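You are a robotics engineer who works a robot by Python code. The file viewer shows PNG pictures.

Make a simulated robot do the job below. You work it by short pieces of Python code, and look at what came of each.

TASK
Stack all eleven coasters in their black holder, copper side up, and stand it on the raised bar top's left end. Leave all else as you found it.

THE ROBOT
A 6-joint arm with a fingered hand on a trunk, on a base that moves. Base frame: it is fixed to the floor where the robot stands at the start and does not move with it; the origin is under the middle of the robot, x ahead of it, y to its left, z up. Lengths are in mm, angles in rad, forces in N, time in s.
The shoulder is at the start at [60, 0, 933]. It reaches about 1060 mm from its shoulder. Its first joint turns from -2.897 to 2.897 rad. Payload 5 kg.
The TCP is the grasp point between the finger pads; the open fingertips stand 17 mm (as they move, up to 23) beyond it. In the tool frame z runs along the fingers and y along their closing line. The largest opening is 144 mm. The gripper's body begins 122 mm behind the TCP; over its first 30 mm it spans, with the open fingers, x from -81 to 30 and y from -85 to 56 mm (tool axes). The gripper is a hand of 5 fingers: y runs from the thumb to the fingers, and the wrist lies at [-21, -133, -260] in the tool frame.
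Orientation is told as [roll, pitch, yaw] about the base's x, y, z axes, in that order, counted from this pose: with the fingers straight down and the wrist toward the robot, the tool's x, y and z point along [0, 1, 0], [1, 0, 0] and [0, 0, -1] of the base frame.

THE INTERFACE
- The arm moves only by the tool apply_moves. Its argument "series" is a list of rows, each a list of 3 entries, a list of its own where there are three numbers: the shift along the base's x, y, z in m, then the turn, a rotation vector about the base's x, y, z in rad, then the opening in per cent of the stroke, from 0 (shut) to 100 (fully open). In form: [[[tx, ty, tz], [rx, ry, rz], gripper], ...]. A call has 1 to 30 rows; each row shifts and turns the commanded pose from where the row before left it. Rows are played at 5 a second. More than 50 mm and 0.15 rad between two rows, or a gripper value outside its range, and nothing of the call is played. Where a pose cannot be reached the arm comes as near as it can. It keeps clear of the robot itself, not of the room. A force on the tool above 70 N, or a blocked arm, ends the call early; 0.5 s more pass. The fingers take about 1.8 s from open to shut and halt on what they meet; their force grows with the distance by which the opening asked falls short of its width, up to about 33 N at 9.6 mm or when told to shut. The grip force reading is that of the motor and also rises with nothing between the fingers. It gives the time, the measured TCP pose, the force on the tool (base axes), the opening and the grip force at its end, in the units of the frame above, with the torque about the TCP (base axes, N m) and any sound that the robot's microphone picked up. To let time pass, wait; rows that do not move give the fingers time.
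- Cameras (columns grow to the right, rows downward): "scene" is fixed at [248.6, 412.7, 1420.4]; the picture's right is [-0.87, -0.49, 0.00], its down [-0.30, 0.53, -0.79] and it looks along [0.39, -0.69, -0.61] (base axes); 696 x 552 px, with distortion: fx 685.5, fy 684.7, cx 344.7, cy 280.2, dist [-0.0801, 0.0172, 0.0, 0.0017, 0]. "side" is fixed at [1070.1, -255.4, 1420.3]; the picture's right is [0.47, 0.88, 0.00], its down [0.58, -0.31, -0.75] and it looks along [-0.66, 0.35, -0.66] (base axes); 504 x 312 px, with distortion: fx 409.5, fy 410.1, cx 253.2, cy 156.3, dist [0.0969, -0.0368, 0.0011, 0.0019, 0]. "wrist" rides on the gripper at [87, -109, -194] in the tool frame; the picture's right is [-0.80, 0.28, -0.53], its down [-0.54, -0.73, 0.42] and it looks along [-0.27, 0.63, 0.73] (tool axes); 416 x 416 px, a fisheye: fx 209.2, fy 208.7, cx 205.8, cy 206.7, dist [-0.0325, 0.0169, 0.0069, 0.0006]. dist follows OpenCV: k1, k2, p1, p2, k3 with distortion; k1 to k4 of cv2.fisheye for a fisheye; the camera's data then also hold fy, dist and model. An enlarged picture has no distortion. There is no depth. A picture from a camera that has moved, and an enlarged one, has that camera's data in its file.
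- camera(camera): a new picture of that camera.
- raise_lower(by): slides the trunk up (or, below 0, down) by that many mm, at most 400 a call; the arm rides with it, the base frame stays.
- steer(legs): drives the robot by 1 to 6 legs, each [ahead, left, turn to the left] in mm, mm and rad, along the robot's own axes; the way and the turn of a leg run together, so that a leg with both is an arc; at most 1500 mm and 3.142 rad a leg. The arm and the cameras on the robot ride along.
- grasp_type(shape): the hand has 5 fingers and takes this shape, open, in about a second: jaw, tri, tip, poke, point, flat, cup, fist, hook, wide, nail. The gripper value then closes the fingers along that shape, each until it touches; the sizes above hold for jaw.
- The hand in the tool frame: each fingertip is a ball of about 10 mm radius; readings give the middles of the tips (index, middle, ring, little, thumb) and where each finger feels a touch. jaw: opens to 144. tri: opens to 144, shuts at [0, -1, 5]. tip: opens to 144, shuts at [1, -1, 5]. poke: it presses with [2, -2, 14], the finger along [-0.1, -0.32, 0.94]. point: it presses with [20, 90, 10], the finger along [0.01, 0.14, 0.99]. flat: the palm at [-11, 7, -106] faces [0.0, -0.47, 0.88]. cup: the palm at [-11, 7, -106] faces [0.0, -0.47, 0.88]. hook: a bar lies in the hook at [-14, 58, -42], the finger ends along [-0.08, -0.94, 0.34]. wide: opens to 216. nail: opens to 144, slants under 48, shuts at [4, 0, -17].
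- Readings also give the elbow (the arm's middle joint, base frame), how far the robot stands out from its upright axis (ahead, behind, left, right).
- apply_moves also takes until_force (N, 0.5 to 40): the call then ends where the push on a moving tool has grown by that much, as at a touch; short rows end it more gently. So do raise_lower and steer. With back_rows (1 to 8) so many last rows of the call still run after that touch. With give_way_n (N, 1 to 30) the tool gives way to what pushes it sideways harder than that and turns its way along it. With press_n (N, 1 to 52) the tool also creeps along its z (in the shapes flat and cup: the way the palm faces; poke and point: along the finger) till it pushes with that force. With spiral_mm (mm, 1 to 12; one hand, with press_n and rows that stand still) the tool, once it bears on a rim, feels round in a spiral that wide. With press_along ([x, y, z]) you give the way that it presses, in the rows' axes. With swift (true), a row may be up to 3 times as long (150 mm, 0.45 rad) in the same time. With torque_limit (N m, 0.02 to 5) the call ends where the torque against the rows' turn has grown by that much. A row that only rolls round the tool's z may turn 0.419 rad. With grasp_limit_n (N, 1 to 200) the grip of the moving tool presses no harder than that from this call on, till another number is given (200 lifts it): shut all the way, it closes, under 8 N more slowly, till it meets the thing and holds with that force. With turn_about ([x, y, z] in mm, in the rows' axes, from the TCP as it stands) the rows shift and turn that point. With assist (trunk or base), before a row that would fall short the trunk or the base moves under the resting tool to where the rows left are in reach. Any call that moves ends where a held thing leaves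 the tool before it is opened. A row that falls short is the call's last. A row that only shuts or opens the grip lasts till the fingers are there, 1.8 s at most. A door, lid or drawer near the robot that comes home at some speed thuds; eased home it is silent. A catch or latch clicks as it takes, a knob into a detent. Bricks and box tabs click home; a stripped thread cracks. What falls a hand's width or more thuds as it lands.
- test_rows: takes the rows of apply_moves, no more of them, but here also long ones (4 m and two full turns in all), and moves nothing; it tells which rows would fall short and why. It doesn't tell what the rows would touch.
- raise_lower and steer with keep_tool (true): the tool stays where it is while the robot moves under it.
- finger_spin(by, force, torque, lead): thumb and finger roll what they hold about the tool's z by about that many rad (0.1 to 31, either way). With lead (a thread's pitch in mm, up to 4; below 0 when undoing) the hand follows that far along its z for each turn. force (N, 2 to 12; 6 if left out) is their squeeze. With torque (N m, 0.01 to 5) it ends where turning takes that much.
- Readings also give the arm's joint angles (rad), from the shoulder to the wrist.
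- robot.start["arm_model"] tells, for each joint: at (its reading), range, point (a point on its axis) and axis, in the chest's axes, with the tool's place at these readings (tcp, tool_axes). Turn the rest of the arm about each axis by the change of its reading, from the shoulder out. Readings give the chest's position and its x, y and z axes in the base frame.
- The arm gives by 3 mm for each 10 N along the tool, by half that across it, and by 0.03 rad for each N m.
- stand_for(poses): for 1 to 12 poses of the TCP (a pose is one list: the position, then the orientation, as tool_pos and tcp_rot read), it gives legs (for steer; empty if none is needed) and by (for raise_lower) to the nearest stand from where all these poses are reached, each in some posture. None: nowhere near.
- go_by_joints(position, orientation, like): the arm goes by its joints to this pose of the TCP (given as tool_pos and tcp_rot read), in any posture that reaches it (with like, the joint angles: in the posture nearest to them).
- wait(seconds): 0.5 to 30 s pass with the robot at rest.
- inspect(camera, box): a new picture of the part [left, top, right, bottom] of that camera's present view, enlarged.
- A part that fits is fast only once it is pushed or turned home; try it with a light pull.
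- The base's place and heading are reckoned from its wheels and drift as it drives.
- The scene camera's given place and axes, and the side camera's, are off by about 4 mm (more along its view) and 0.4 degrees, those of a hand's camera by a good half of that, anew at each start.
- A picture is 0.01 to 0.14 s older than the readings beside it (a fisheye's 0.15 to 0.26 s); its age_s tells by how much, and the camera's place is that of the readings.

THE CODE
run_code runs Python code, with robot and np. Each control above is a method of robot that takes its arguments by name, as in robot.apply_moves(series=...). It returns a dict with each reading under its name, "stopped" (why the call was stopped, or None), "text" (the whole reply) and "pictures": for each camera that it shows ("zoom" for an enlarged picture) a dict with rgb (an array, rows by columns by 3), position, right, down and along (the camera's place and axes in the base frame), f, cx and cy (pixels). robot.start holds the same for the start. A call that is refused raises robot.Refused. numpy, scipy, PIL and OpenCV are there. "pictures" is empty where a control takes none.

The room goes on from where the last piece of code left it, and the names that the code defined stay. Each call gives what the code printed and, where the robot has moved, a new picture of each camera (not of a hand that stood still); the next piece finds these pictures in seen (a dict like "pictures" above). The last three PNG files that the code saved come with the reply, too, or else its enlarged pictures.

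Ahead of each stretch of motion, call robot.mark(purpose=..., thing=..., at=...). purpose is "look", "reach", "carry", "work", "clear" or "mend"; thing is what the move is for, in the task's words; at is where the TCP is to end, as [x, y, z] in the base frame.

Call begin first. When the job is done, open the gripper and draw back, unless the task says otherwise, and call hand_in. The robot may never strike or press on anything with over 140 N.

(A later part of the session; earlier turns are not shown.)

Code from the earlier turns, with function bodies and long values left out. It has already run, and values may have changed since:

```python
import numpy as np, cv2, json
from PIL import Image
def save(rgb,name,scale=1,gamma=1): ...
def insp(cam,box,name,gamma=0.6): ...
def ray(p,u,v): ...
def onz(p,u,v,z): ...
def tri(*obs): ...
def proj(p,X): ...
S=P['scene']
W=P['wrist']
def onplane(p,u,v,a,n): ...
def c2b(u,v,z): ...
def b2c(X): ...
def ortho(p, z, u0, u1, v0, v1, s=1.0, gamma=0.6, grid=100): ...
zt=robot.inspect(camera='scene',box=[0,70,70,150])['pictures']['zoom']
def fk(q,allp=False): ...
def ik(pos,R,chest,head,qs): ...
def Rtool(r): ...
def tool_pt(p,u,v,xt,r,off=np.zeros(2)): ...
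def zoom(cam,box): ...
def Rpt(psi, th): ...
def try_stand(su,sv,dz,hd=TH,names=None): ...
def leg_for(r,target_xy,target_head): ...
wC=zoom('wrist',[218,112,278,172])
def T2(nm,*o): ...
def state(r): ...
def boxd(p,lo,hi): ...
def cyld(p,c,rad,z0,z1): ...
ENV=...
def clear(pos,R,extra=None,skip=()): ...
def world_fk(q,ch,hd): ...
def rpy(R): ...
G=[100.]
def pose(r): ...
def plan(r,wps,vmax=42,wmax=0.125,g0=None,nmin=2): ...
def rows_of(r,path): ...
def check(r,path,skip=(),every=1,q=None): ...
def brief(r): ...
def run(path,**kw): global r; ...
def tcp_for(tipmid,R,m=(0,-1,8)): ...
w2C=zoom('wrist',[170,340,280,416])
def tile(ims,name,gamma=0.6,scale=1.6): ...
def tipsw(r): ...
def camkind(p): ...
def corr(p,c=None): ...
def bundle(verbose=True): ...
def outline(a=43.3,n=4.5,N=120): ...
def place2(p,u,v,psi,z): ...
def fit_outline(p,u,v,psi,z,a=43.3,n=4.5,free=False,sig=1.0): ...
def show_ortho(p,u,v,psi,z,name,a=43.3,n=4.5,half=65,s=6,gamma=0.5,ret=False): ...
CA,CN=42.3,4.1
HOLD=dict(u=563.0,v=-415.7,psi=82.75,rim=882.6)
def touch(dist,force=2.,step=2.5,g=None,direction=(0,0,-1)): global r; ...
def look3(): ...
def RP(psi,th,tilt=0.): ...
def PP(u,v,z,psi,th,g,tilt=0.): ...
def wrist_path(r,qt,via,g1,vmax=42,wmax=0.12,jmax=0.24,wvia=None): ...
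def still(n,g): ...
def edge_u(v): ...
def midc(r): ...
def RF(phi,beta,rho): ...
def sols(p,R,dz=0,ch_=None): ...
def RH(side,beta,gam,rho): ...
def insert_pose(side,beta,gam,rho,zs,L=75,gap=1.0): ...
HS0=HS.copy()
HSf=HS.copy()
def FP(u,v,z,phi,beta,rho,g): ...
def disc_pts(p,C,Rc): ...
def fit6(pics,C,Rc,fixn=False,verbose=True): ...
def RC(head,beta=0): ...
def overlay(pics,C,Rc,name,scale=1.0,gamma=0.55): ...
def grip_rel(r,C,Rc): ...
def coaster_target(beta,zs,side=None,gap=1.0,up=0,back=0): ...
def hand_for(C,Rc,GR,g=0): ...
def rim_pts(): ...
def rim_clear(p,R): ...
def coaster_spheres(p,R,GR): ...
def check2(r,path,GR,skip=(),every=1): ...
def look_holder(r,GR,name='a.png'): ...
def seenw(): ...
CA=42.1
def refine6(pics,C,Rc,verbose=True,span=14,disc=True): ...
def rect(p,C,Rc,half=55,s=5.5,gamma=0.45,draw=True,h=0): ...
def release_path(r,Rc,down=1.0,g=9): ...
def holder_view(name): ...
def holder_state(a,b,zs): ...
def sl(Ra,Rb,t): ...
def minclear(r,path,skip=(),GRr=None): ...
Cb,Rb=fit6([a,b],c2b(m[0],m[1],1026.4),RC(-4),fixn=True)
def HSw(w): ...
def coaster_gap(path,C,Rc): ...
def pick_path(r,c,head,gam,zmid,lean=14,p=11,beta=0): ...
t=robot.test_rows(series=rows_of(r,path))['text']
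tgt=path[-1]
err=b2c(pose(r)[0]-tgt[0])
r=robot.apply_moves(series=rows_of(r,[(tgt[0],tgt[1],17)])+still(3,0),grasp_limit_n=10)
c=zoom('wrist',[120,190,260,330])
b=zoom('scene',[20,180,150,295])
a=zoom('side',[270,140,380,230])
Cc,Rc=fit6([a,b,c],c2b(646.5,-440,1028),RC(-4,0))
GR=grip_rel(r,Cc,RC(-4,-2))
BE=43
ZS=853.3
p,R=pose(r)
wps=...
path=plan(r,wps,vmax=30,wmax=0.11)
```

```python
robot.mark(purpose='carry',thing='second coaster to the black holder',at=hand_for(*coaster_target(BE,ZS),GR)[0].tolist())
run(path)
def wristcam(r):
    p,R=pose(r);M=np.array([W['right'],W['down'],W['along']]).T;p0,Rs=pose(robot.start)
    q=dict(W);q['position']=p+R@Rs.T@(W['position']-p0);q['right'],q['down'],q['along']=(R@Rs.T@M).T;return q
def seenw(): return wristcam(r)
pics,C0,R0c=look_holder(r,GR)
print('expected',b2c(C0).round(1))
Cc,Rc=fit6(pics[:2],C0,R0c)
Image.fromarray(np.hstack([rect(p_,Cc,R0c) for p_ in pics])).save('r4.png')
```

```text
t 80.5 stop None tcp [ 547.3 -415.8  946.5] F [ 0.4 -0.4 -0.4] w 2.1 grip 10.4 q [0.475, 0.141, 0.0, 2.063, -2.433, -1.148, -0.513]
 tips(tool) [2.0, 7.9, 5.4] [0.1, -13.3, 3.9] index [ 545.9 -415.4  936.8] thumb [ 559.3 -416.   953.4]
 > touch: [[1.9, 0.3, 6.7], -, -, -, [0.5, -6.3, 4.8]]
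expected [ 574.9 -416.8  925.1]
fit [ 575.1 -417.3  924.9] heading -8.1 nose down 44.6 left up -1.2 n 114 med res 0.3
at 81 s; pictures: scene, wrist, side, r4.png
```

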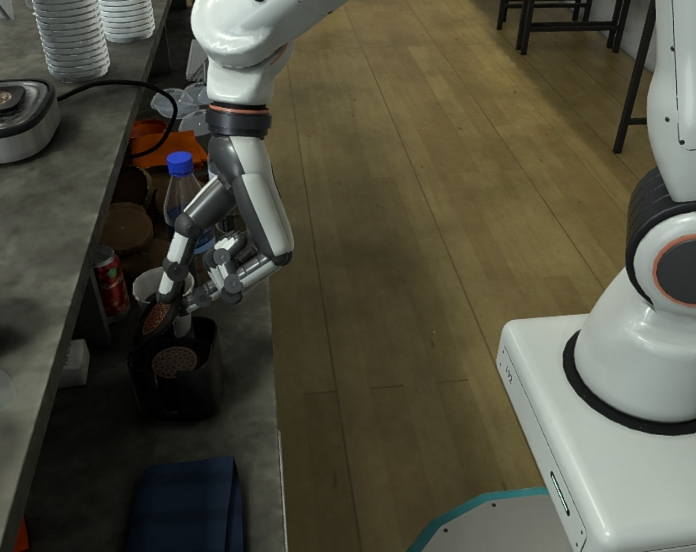

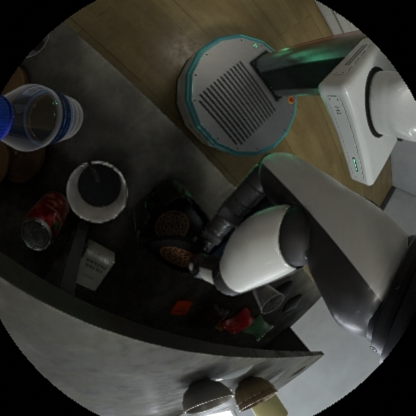

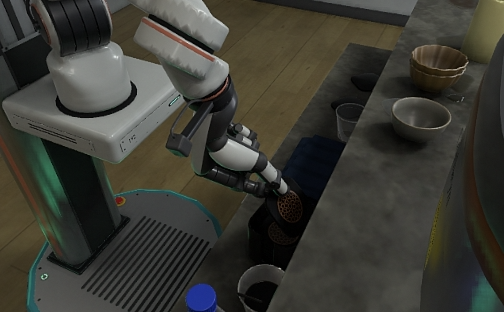

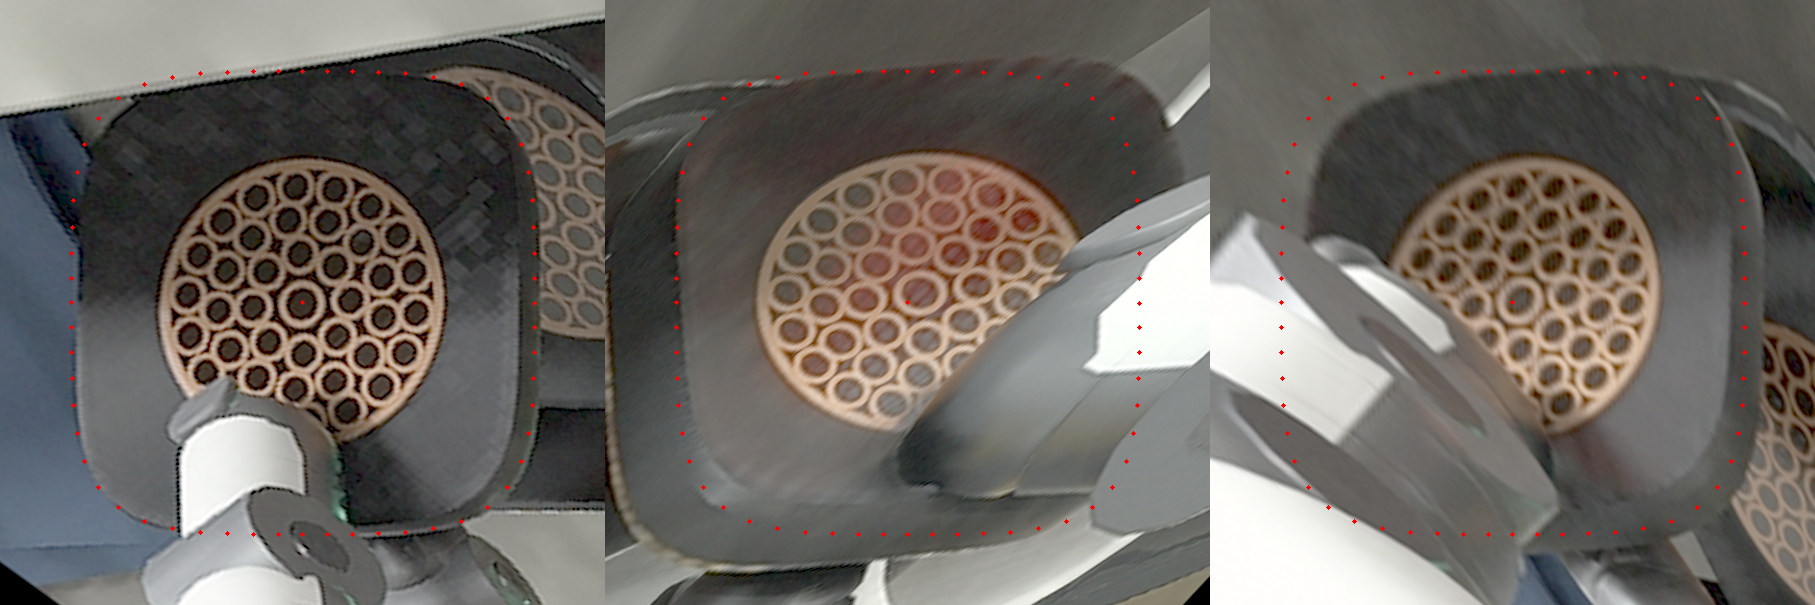

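```python
def lay_in(BE,ZS):
    wps=[hand_for(*coaster_target(BE,ZS,up=HOLD['rim']-ZS,back=1.5),GR),hand_for(*coaster_target(BE,ZS,up=5,back=1.5),GR),hand_for(*coaster_target(BE,ZS,up=0,back=0.7),GR)]
    run(plan(r,wps,vmax=12))
    p,R=pose(r);print('coaster at',b2c(p+R@GR[0]),'wanted',b2c(coaster_target(BE,ZS)[0]))
GR=grip_rel(r,Cc,Rc)
lay_in(BE,ZS)
assert r['stopped'] is None
Rc=coaster_target(BE,ZS)[1]
robot.mark(purpose='clear',thing='second coaster in the black holder',at=(pose(r)[0]-Rc[:,0]*34).tolist())
run(release_path(r,Rc))
a,b=holder_view('h2.png');holder_state(a,b,860)
```

```text
t 81.9 stop None tcp [ 548.2 -416.1  908.1] F [ 0.1  0.1 -1.1] w 2.1 grip 9.9 q [0.49, 0.199, 0.0, 2.112, -2.4, -1.025, -0.646]
 tips(tool) [2.0, 7.9, 5.4] [0.1, -13.3, 3.9] index [ 547.  -415.5  898.4] thumb [ 560.  -416.5  915.3]
 > touch: [[1.9, 1.0, 5.7], -, -, -, [0.2, -5.5, 4.3]]
coaster at [ 576.62 -417.37  887.25] wanted [ 576.87 -417.46  886.69]
t 83.9 stop None tcp [ 520.9 -412.5  930.7] F [-0.4 -0.1  0.1] w 12.4 grip 0.2 q [0.51, 0.103, 0.0, 2.169, -2.402, -1.075, -0.623]
 tips(tool) [1.4, 16.3, 5.9] [0.3, -17.9, 3.8] index [ 514.4 -410.3  914.7] thumb [ 535.8 -413.6  941.3]
fit [ 561.9 -415.   859.9] heading -6.5 nose down 0.6 left up 0.3 n 180 med res 0.29
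at 84 s; pictures: scene, wrist, side, h2.png
```

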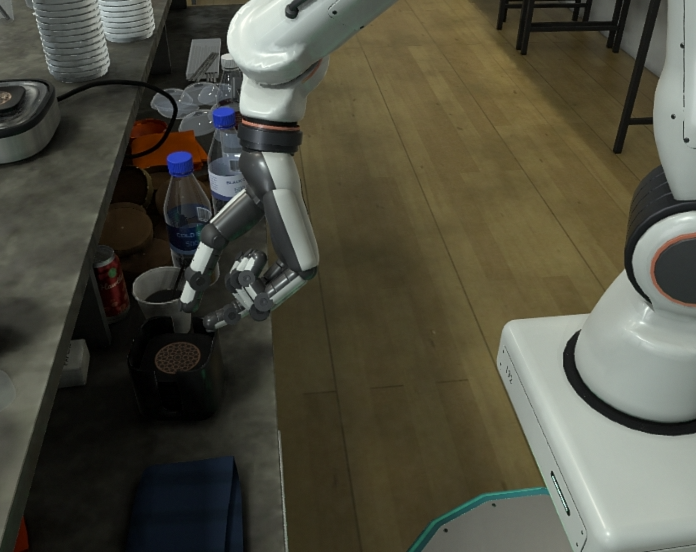

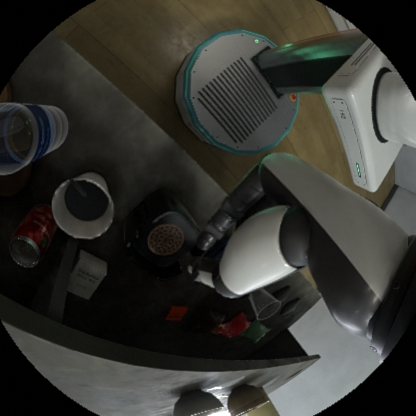

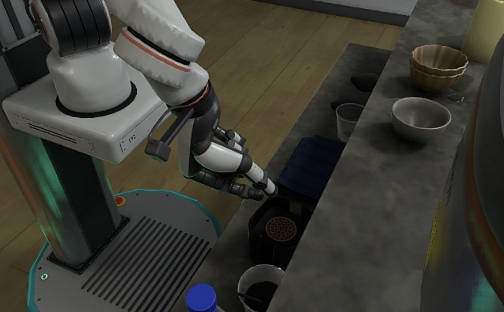

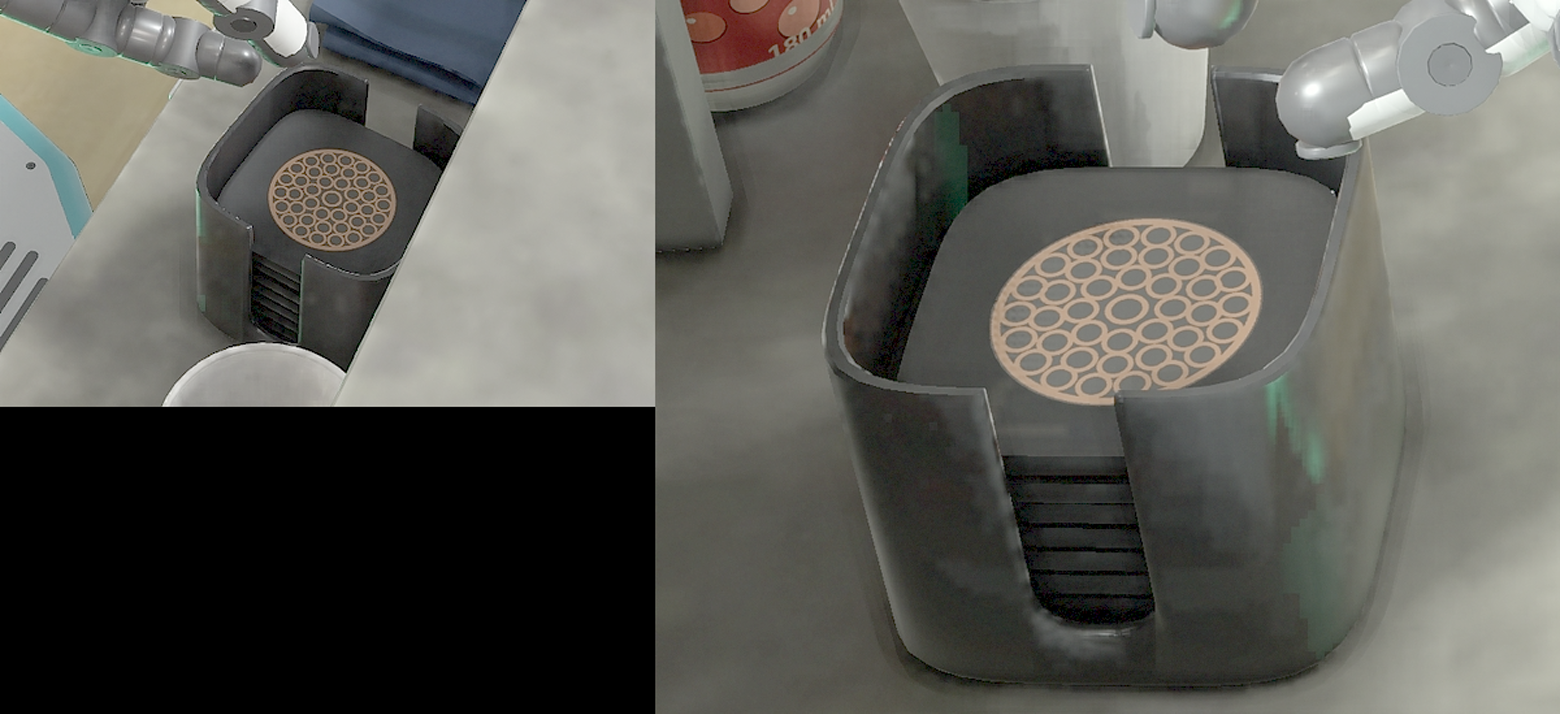

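```python
X,e=tri((corr(wC),297/2,487/2),(corr(w2C),350/2,585/2),(corr(zt),165,323));print('slot end',b2c(X),e)
Cc,Rc=fit6([wC,zt,w2C],c2b(794.6,-698.4,1076),RC(0))
rows_=[]
for zz in(1069.5,1075):
    rows_.append(np.hstack([ortho(corr(p_),zz,705,875,-790,-595,3,0.55,grid=20) for p_ in(wC,zt,w2C)]))
Image.fromarray(np.vstack(rows_)).save('t1.png')
```

```text
slot end [ 762.79 -651.97 1069.8 ] [0.9, 1.4, 0.6]
fit [ 796.4 -698.7 1076.2] heading 11.7 nose down -0.9 left up -0.0 n 190 med res 0.58
at 84 s; pictures: t1.png
```

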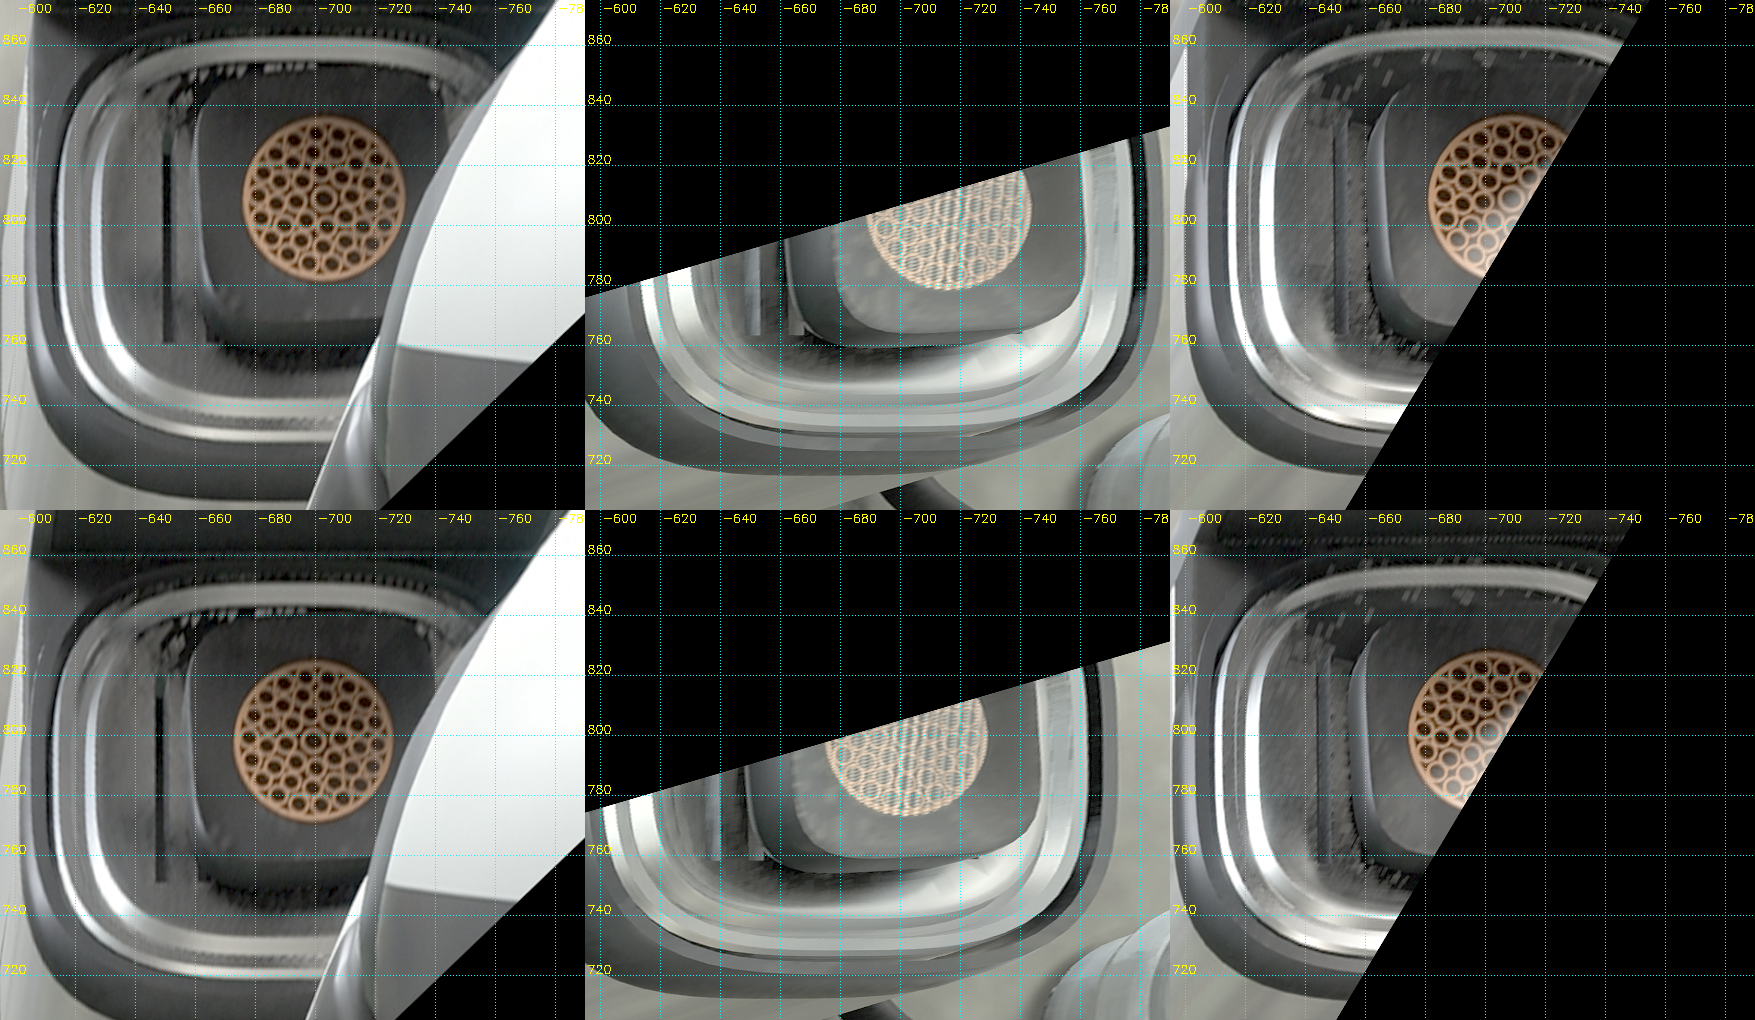

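```python
sc=zoom('scene',[40,50,260,200]);save(sc['rgb'],'s1.png',1.5,0.6)
def curve_tri(p1,pts1,p2,pts2):
    pts2=np.array(pts2,float);t=np.linspace(0,len(pts2)-1,200);dense=np.stack([np.interp(t,range(len(pts2)),pts2[:,k]) for k in(0,1)],1)
    for a_ in pts1:
        res=[tri((p1,*a_),(p2,*b_)) for b_ in dense];e=np.array([x[1][0] for x in res])
        loc=[i for i in range(len(e)) if e[i]<3 and e[i]<=e[max(0,i-8):i+9].min()]
        print(a_,[(b2c(res[i][0]).round(0).tolist(),e[i]) for i in loc])
curve_tri(corr(S),[(60,98),(85,86),(115,82),(150,87),(170,98),(176,112),(168,135),(150,151),(130,155)],corr(W),np.array([(698,162),(705,178),(735,200),(760,222),(775,250),(781,290),(781,320)])/3)
print('b2',b2c(tri((corr(S),224,112),(corr(W),757/3,305/3))[0]),'b3',b2c(tri((corr(S),230,57),(corr(W),887/3,380/3))[0]),'b1',b2c(tri((corr(S),179,158),(corr(W),627/3,220/3))[0]))
```

```text
(60, 98) [([728.0, -765.0, 1045.0], np.float64(0.9)), ([729.0, -766.0, 1045.0], np.float64(0.9)), ([746.0, -822.0, 1024.0], np.float64(0.1)), ([746.0, -824.0, 1023.0], np.float64(0.1)), ([824.0, -1079.0, 923.0], np.float64(0.2)), ([825.0, -1083.0, 921.0], np.float64(0.2))]
(85, 86) [([719.0, -876.0, 1020.0], np.float64(0.1)), ([720.0, -878.0, 1019.0], np.float64(0.1)), ([732.0, -924.0, 1002.0], np.float64(0.0)), ([733.0, -927.0, 1001.0], np.float64(0.0))]
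(115, 82) [([665.0, -844.0, 1034.0], np.float64(1.7))]
(150, 87) [([601.0, -768.0, 1054.0], np.float64(0.1)), ([601.0, -770.0, 1054.0], np.float64(0.1)), ([614.0, -848.0, 1024.0], np.float64(0.0))]
(170, 98) [([562.0, -677.0, 1073.0], np.float64(0.0)), ([562.0, -677.0, 1073.0], np.float64(0.0)), ([563.0, -679.0, 1072.0], np.float64(0.0)), ([590.0, -870.0, 996.0], np.float64(0.0))]
(176, 112) [([588.0, -905.0, 958.0], np.float64(1.5))]
(168, 135) []
(150, 151) []
(130, 155) []
b2 [ 500.88 -775.16 1004.8 ] b3 [  496.51 -1014.1   1003.8 ] b1 [ 556.59 -639.1  1004.1 ]
at 84 s; pictures: s1.png
```

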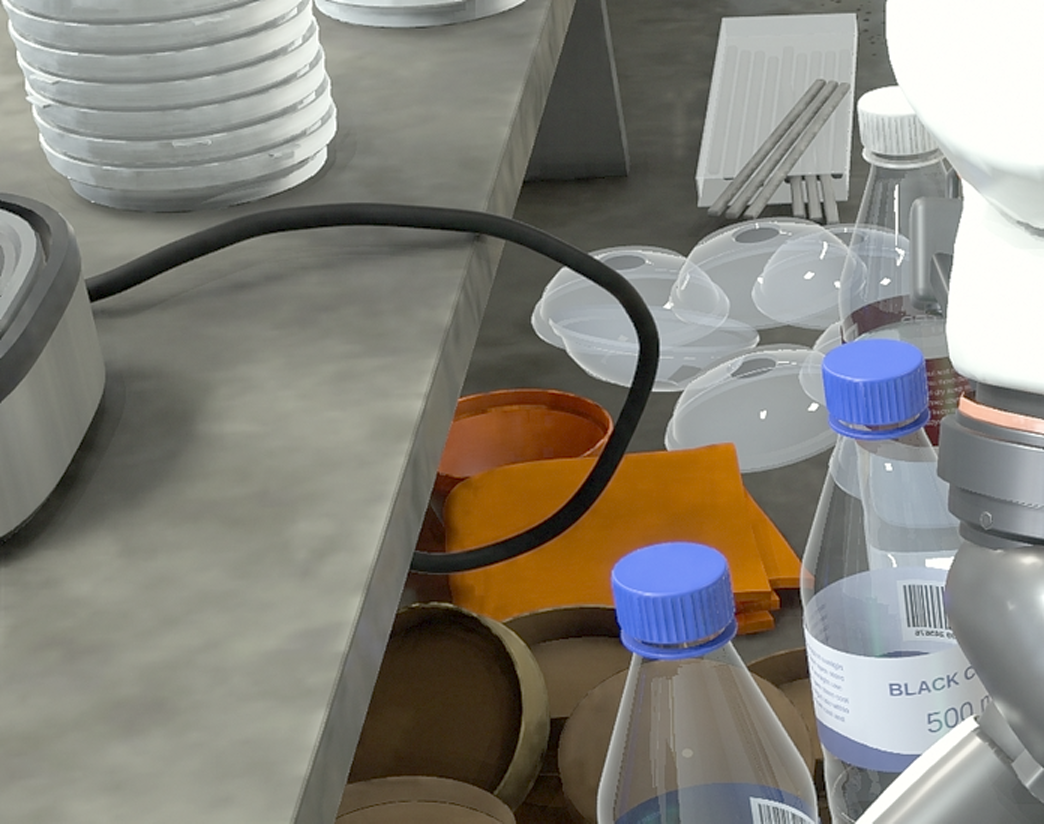

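```python
ENV.update(b1=('c',(557,-639),33,800,1006),b2=('c',(501,-775),33,800,1006),b3=('c',(497,-1014),33,800,1006),mbase=('b',(722,-780,1019),(1000,-600,1070)),
 mback=('b',(862,-780,1019),(1000,-598,1400)),mhead=('b',(722,-785,1252),(1000,-598,1450)),pf=('c',(796,-700),38,1190,1260),wand=('c',(812,-612),11,1116,1260),cord=('b',(585,-875,960),(750,-838,1040)))
HS=HSw(98)
end=PP(796,-698.7,1090,90,73,68,1.0);Ra=pose(r)[1]
path=plan(r,[(c2b(525,-425,1020),sl(Ra,end[1],0.22),20),(c2b(575,-530,1115),sl(Ra,end[1],0.62),45),(c2b(665,-675,1112),sl(Ra,end[1],0.95),66),PP(740,-698,1098,90,73,68,1.0),end])
check(r,path)
print(robot.test_rows(series=rows_of(r,path))['text'])
for u_ in(796,742):
    P_=PP(u_,-698.7,1079.5,90,73,0,1.0);print(clear(P_[0],P_[1],skip=('mbase',)))
```

```text
0 [ 521. -413.  952.] [ 0.54  0.07  2.15 -2.34 -1.16 -0.58] 0.0 [('holder', (31, 0)), ('bar', (57, 1)), ('counter', (97, 0))]
1 [ 523. -418.  988.] [ 0.59  0.04  2.12 -2.22 -1.29 -0.51] 0.0 [('bar', (57, 1)), ('holder', (60, 0)), ('counter', (134, 0))]
2 [ 525. -425. 1019.] [ 0.64  0.03  2.08 -2.11 -1.41 -0.43] 0.0 [('bar', (66, 1)), ('holder', (90, 0)), ('b1', (152, 5))]
3 [ 530. -437. 1047.] [ 0.7   0.04  2.03 -2.   -1.52 -0.34] 0.0 [('bar', (79, 1)), ('holder', (118, 0)), ('b1', (148, 5))]
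4 [ 539. -456. 1073.] [ 0.76  0.07  1.96 -1.89 -1.62 -0.25] 0.0 [('bar', (94, 1)), ('b1', (142, 1)), ('holder', (146, 0))]
5 [ 550. -481. 1096.] [ 0.81  0.12  1.88 -1.78 -1.71 -0.16] 0.0 [('bar', (101, 0)), ('b1', (137, 1)), ('mbase', (160, 1))]
6 [ 564. -509. 1111.] [ 0.85  0.19  1.8  -1.68 -1.78 -0.07] 0.0 [('bar', (95, 0)), ('b1', (132, 1)), ('mbase', (143, 1))]
7 [ 579. -539. 1115.] [ 0.89  0.27  1.73 -1.59 -1.82  0.01] 0.0 [('bar', (87, 0)), ('b1', (124, 1)), ('mbase', (127, 1))]
8 [ 596. -573. 1115.] [ 0.93  0.36  1.64 -1.5  -1.85  0.08] 0.0 [('bar', (78, 0)), ('mbase', (114, 1)), ('b1', (114, 2))]
9 [ 614. -611. 1114.] [ 0.96  0.46  1.54 -1.41 -1.88  0.16] 0.0 [('bar', (73, 0)), ('mbase', (99, 1)), ('b1', (101, 2))]
10 [ 636. -646. 1113.] [ 0.97  0.56  1.42 -1.33 -1.89  0.25] 0.0 [('bar', (75, 0)), ('mbase', (81, 1)), ('b2', (87, 25))]
11 [ 665. -675. 1112.] [ 0.97  0.67  1.29 -1.27 -1.87  0.33] 0.0 [('mbase', (56, 0)), ('b2', (70, 25)), ('bar', (77, 0))]
12 [ 703. -691. 1106.] [ 0.94  0.77  1.14 -1.25 -1.83  0.39] 0.0 [('mbase', (26, 0)), ('b2', (55, 25)), ('bar', (73, 0))]
13 [ 743. -697. 1098.] [ 0.9   0.88  0.99 -1.24 -1.79  0.44] 0.0 [('mbase', (16, 0)), ('b2', (46, 25)), ('cord', (51, 25))]
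14 [ 776. -698. 1093.] [ 0.86  0.98  0.83 -1.25 -1.77  0.5 ] 0.0 [('mbase', (12, 0)), ('cord', (24, 25)), ('pf', (26, 14))]
15 [ 791. -698. 1091.] [ 0.85  1.03  0.74 -1.26 -1.76  0.53] 0.0 [('mbase', (10, 0)), ('cord', (15, 25)), ('pf', (18, 14))]
every row is in reach
fingertips at the last pose, as now bent (base frame): [[1047.0, -79.0, 1088.0], [1004.0, -137.0, 1123.0], [1001.0, -144.0, 1149.0], [1000.0, -145.0, 1167.0], [1066.0, -107.0, 1090.0]]
[('cord', (9, 25)), ('pf', (28, 14)), ('wand', (35, 0))]
[('b2', (28, 25)), ('bar', (49, 0)), ('cord', (50, 25))]
at 84 s; pictures: scene, wrist, side
```

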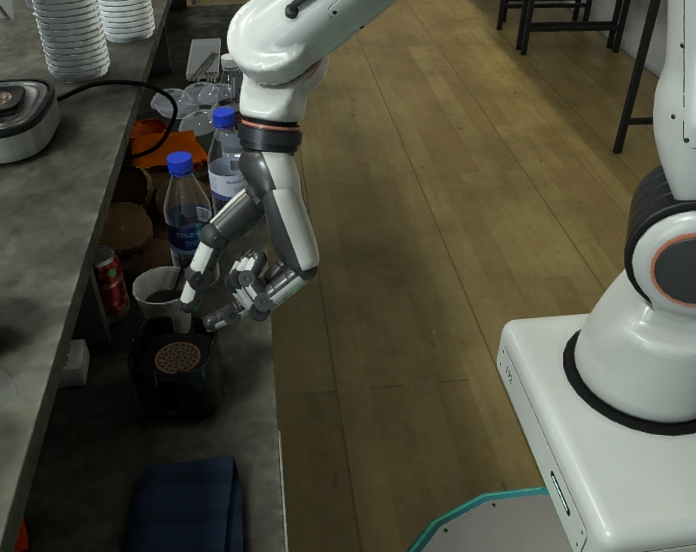

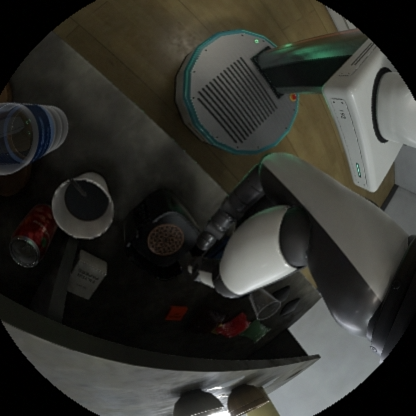

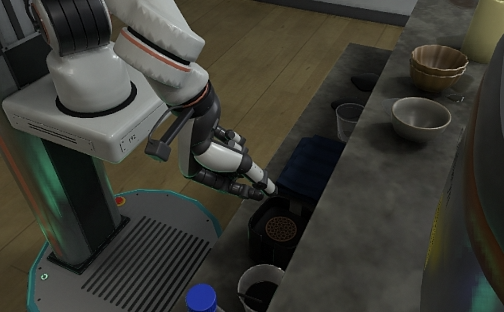

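```python
robot.mark(purpose='reach',thing='coaster on the espresso machine\'s tray',at=PP(796,-698.7,1080,90,73,68,1.0)[0].tolist())
end=PP(783,-698.7,1091,90,73,68,1.0)
path=plan(r,[(c2b(525,-425,1020),sl(Ra,end[1],0.22),20),(c2b(575,-530,1115),sl(Ra,end[1],0.62),45),(c2b(665,-675,1112),sl(Ra,end[1],0.95),66),PP(740,-698,1099,90,73,68,1.0),end])
assert minclear(r,path)>=9
run(path);print(midc(r))
b=zoom('scene',[0,10,220,170]);save(b['rgb'],'s2.png',1.6,0.6)
c=zoom('wrist',[110,130,330,350]);save(c['rgb'],'w2.png',2,0.6)
```

```text
min clearance (11, 'mbase', 0, 15) ik err 0.0 end q [ 0.86  0.98  0.82 -1.25 -1.76  0.5 ]
t 87.6 stop None tcp [ 779.2 -696.7 1090.6] F [-0.7 -1.2 -0.2] w 97.9 grip 0.2 q [0.857, 0.983, 0.0, 0.819, -1.253, -1.766, 0.499]
 tips(tool) [0.0, 58.0, 6.0] [0.2, -60.1, 4.8] index [ 784.7 -638.7 1087.7] thumb [ 783.9 -756.8 1090.2]
[ 784.19 -697.67 1089.29]
at 88 s; pictures: scene, wrist, side, s2.png, w2.png
```

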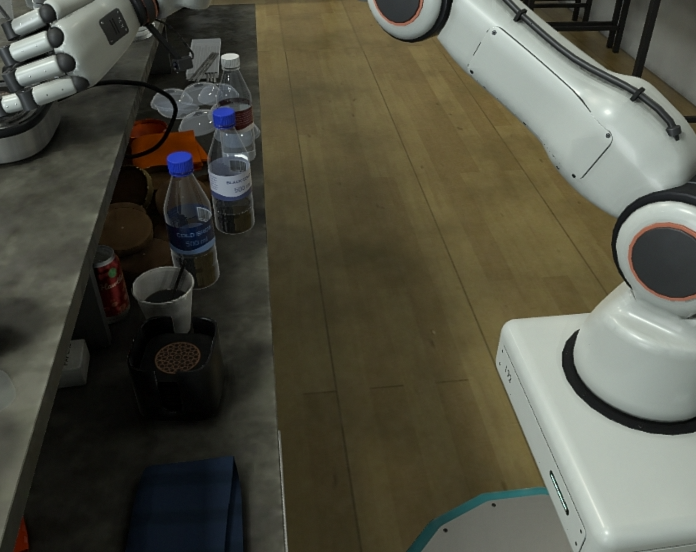

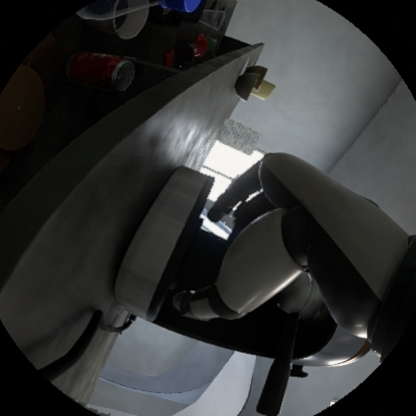

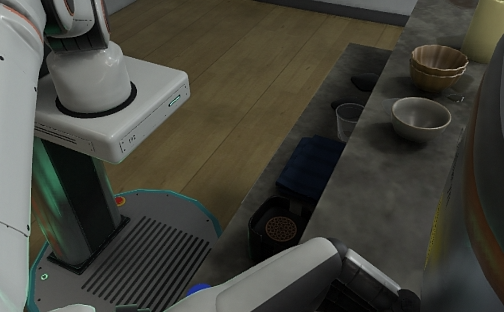

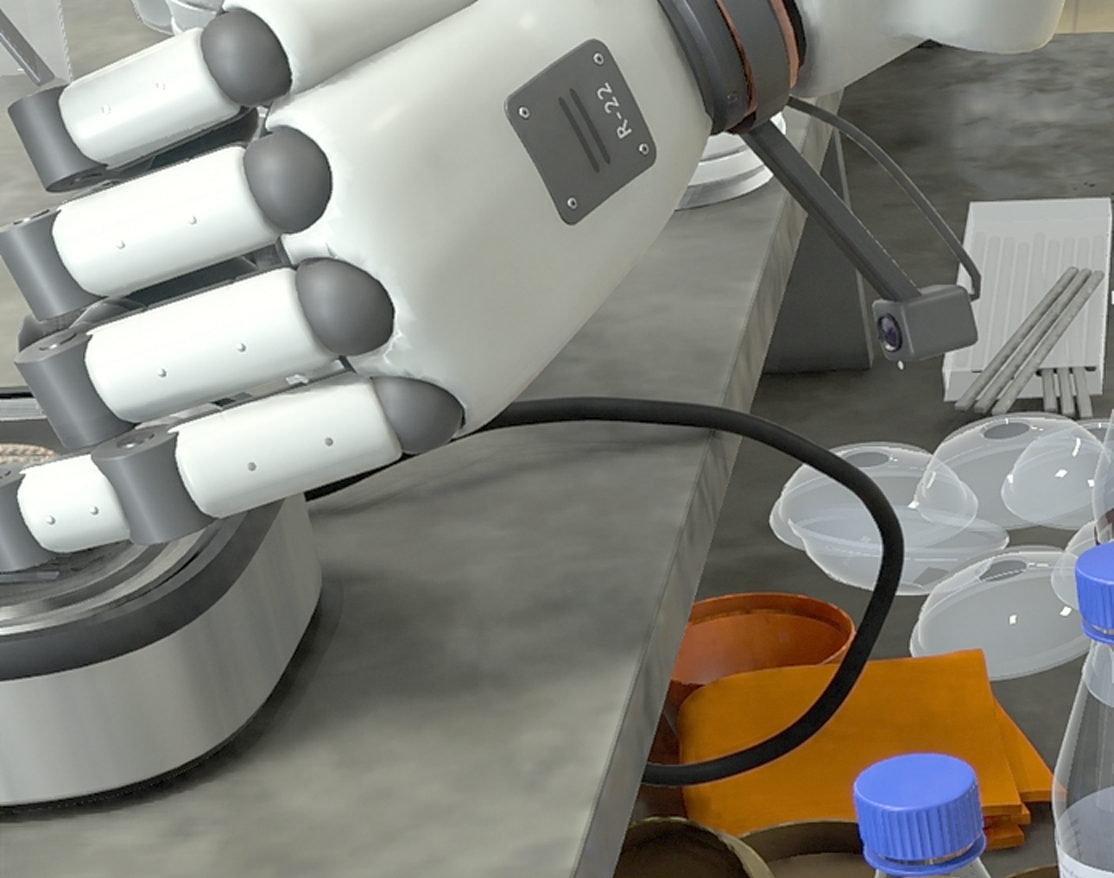

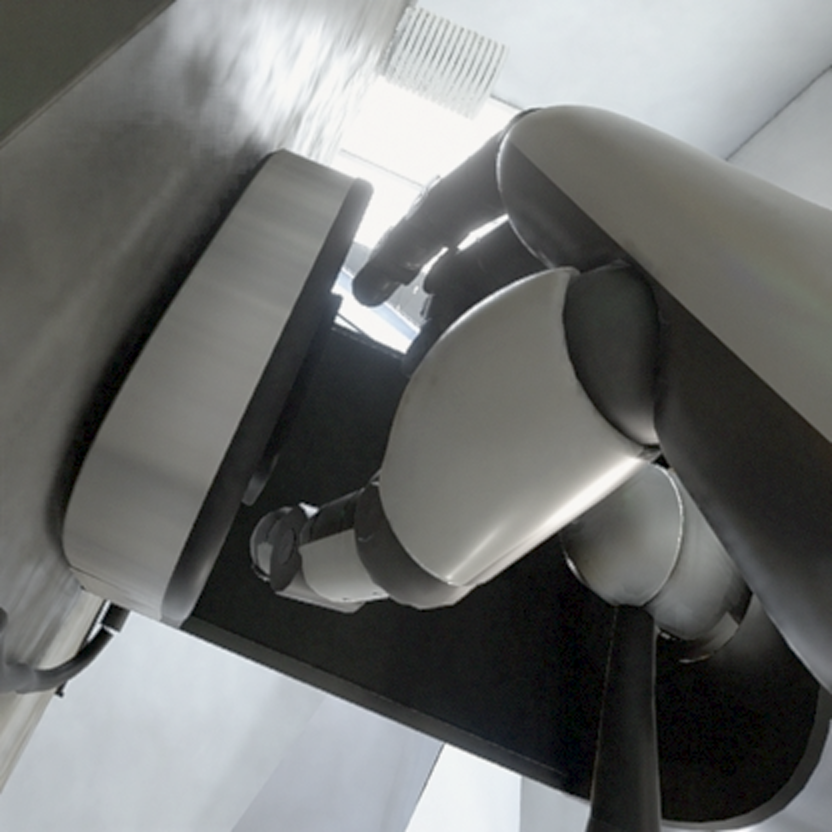

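```python
c=zoom('wrist',[160,195,225,285]);overlay([c],c2b(796,-698.7,1076.2),RC(0),'o1.png',1.8,0.5)
run(plan(r,[PP(796,-698.7,1081.5,90,73,65,1.0)],vmax=10))
r=robot.apply_moves(series=still(2,65)+still(4,0),press_n=3,press_along=[0,0,-1],grasp_limit_n=3.5);G[0]=0;brief(r);m=midc(r);print(m)
```

```text
t 88.7 stop None tcp [ 791.1 -699.1 1083.7] F [ 0.2 -0.3  0. ] w 94.3 grip 0.1 q [0.846, 1.031, 0.0, 0.752, -1.257, -1.754, 0.513]
 tips(tool) [-0.1, 57.3, 6.1] [0.6, -56.6, 4.3] index [ 796.8 -641.8 1081. ] thumb [ 795.3 -755.7 1082.9]
t 91.3 stop None tcp [ 792.1 -699.5 1078.8] F [-0.7 -0.3  3.5] w 79.0 grip 3.9 q [0.846, 1.037, 0.0, 0.754, -1.255, -1.752, 0.504]
 tips(tool) [-0.2, 49.4, 6.1] [-0.8, -49.9, 4.2] index [ 797.9 -650.2 1076.4] thumb [ 796.3 -749.4 1079.2]
 > mean force: [-0.16, 0.02, 1.51]
 > touch: [[2.0, 43.4, 6.7], -, -, -, [3.9, -41.4, 4.6]]
[ 797.09 -700.55 1077.51]
at 91 s; pictures: scene, wrist, side, o1.png
```

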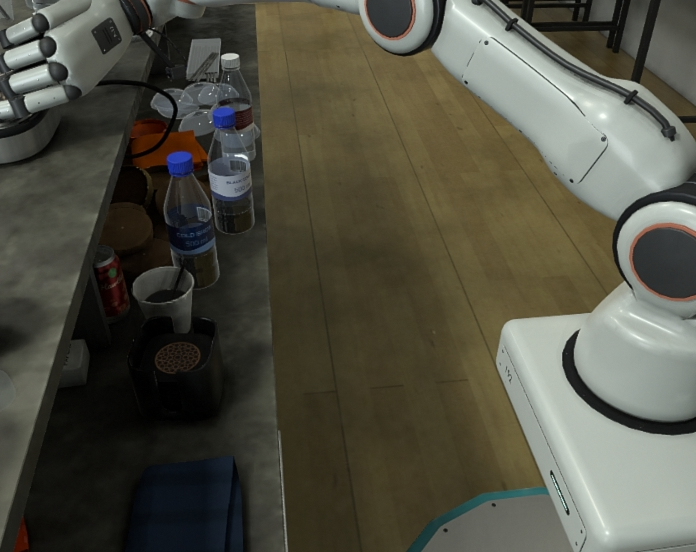

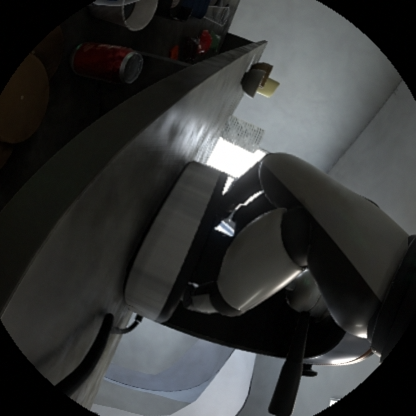

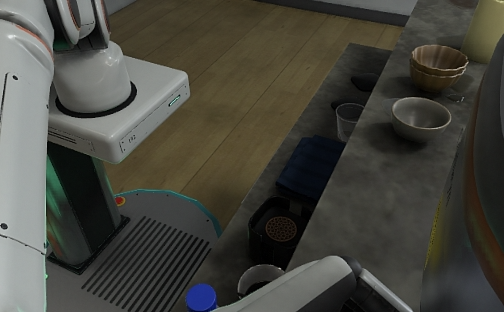

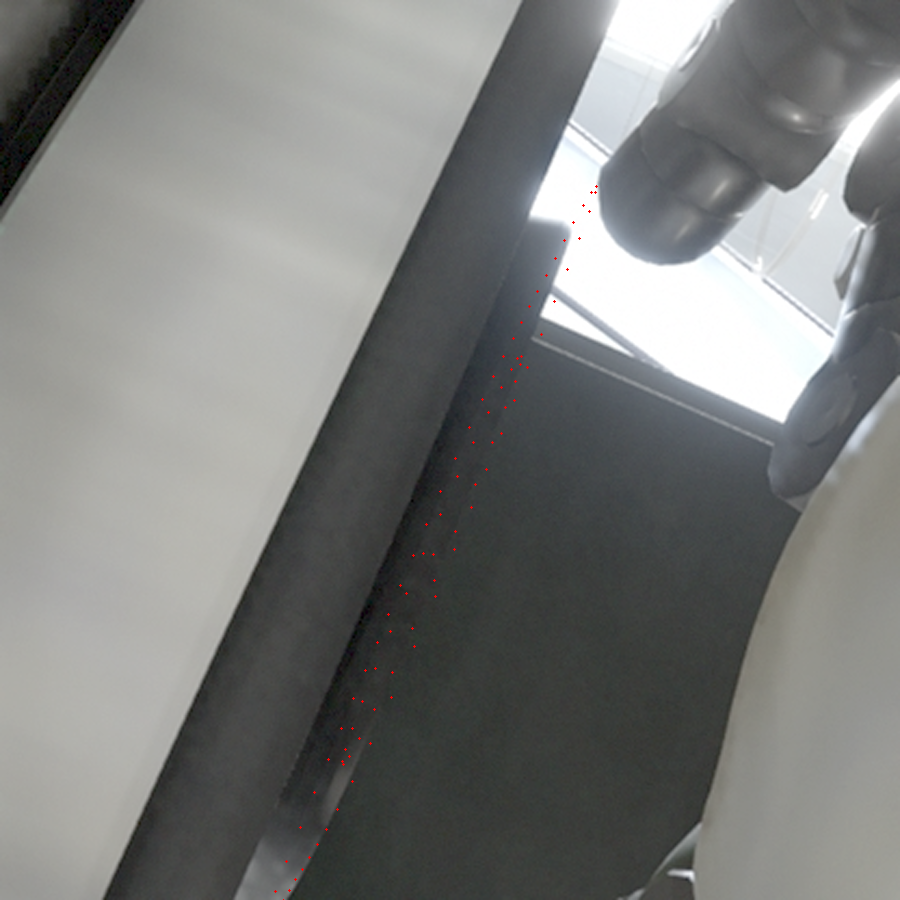

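```python
z=m[2]
path=plan(r,[PP(741.5,-697,z,88,73,0,1.0)],vmax=12,wmax=0.08)
robot.mark(purpose='carry',thing='third coaster, slid to the tray\'s edge',at=path[-1][0].tolist())
run(path,press_n=2.5,press_along=[0,0,-1]);m=midc(r);print(m)
b=zoom('scene',[10,60,110,150]);c=zoom('wrist',[140,180,250,320])
Cg=c2b(m[0],m[1]+1.5,1076.2)
overlay([b,c],Cg,RC(-2),'o2.png',1.5,0.5)
```

```text
t 93.0 stop None tcp [ 737.4 -695.7 1079.6] F [-0.6 -0.   3.1] w 72.4 grip 3.2 q [0.899, 0.84, 0.0, 1.1, -1.253, -1.733, 0.354]
 tips(tool) [-1.5, 46.9, 6.0] [-0.3, -47.6, 4.9] index [ 745.1 -649.  1078.7] thumb [ 740.5 -743.4 1079.1]
 > touch: [[3.1, 40.3, 9.2], -, -, -, [4.8, -42.1, 8.0]]
[ 742.36 -696.87 1078.28]
at 93 s; pictures: scene, wrist, side, o2.png
```

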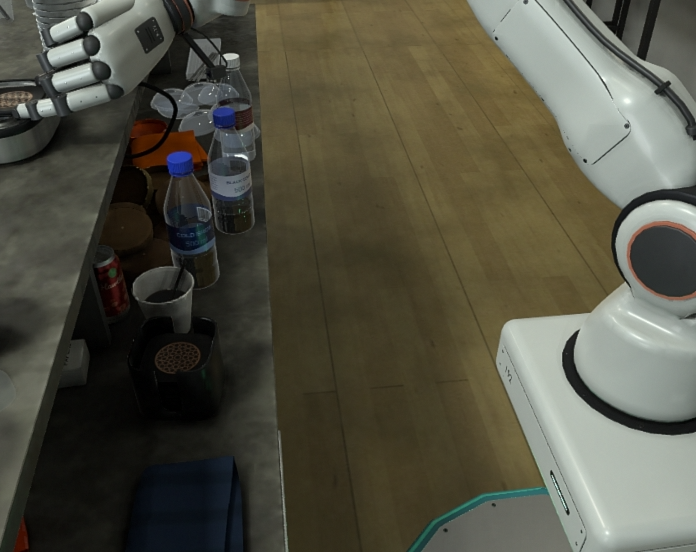

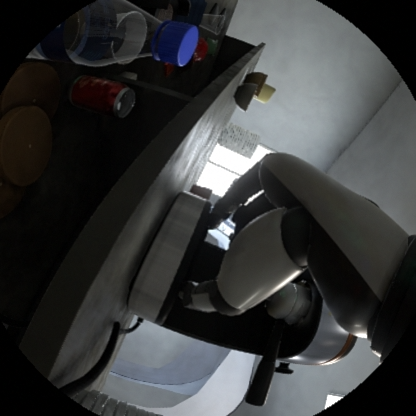

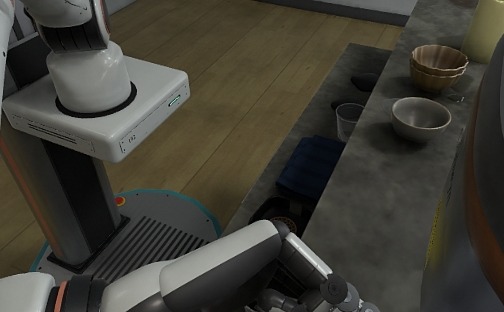

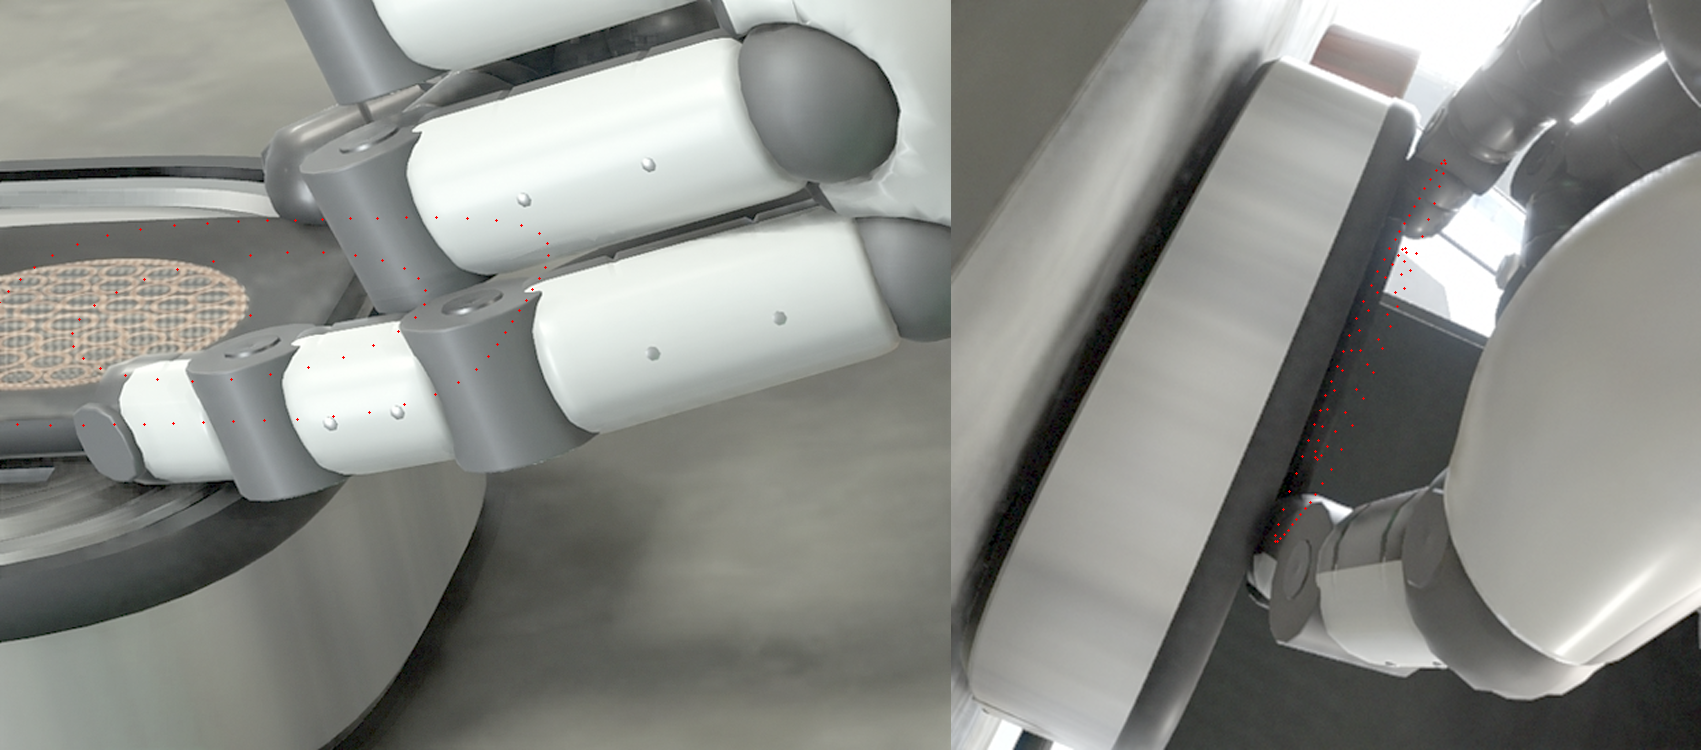

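```python
b=zoom('scene',[0,75,70,135]);save(b['rgb'],'s3.png',2,0.5)
Cc,Rc=fit6([b],c2b(769,-697,1076),RC(-2))
Cc,Rc=fit6([b],c2b(769,-697,1076),RC(-2),fixn=True)
c=zoom('wrist',[170,210,230,300]);save(c['rgb'],'w3.png',2.4,0.45)
print(r['text'])
```

```text
fit [ 772.1 -700.1 1074.1] heading -13.3 nose down 0.1 left up -0.4 n 56 med res 0.09
fit [ 768.5 -690.  1078.1] heading -13.0 nose down 0.0 left up -0.0 n 58 med res 0.1
clock: 93.0
tool_pos: [1005.9, -125.9, 1079.6]
tcp_rot: [-1.273, 0.013, 2.169]
contact_force: [-0.5, -0.4, 3.1]
ft_torque: [-0.01, -0.05, 0.02]
width: 72.4
finger_force: 3.2
shape: tip
fingertips: [[-1.5, 46.9, 6.0], [-12.7, -4.5, -76.2], [-33.9, -7.7, -87.4], [-52.7, -10.4, -95.0], [-0.3, -47.6, 4.9]]
touch: [[3.1, 40.3, 9.2], -, -, -, [4.8, -42.1, 8.0]]
joint angles: [0.899, 0.84, 0.0, 1.1, -1.253, -1.733, 0.354]
elbow: [494.0, -268.8, 1288.6]
joints allow a turn about the tool's z of: [3.491, -2.094]
trunk travel left (down, up): [-492.0, 98.0]
robot x, y, heading: [167.8, -235.6, 0.636]
stands out: [758.0, 319.0, 319.0, 601.0]
chest position: [168.3, -230.7, 1082.9]
chest axes: [[0.8035, 0.5953, -0.001], [-0.5953, 0.8035, 0.0011], [0.0015, -0.0003, 1.0]]
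at 93 s; pictures: s3.png, w3.png
```

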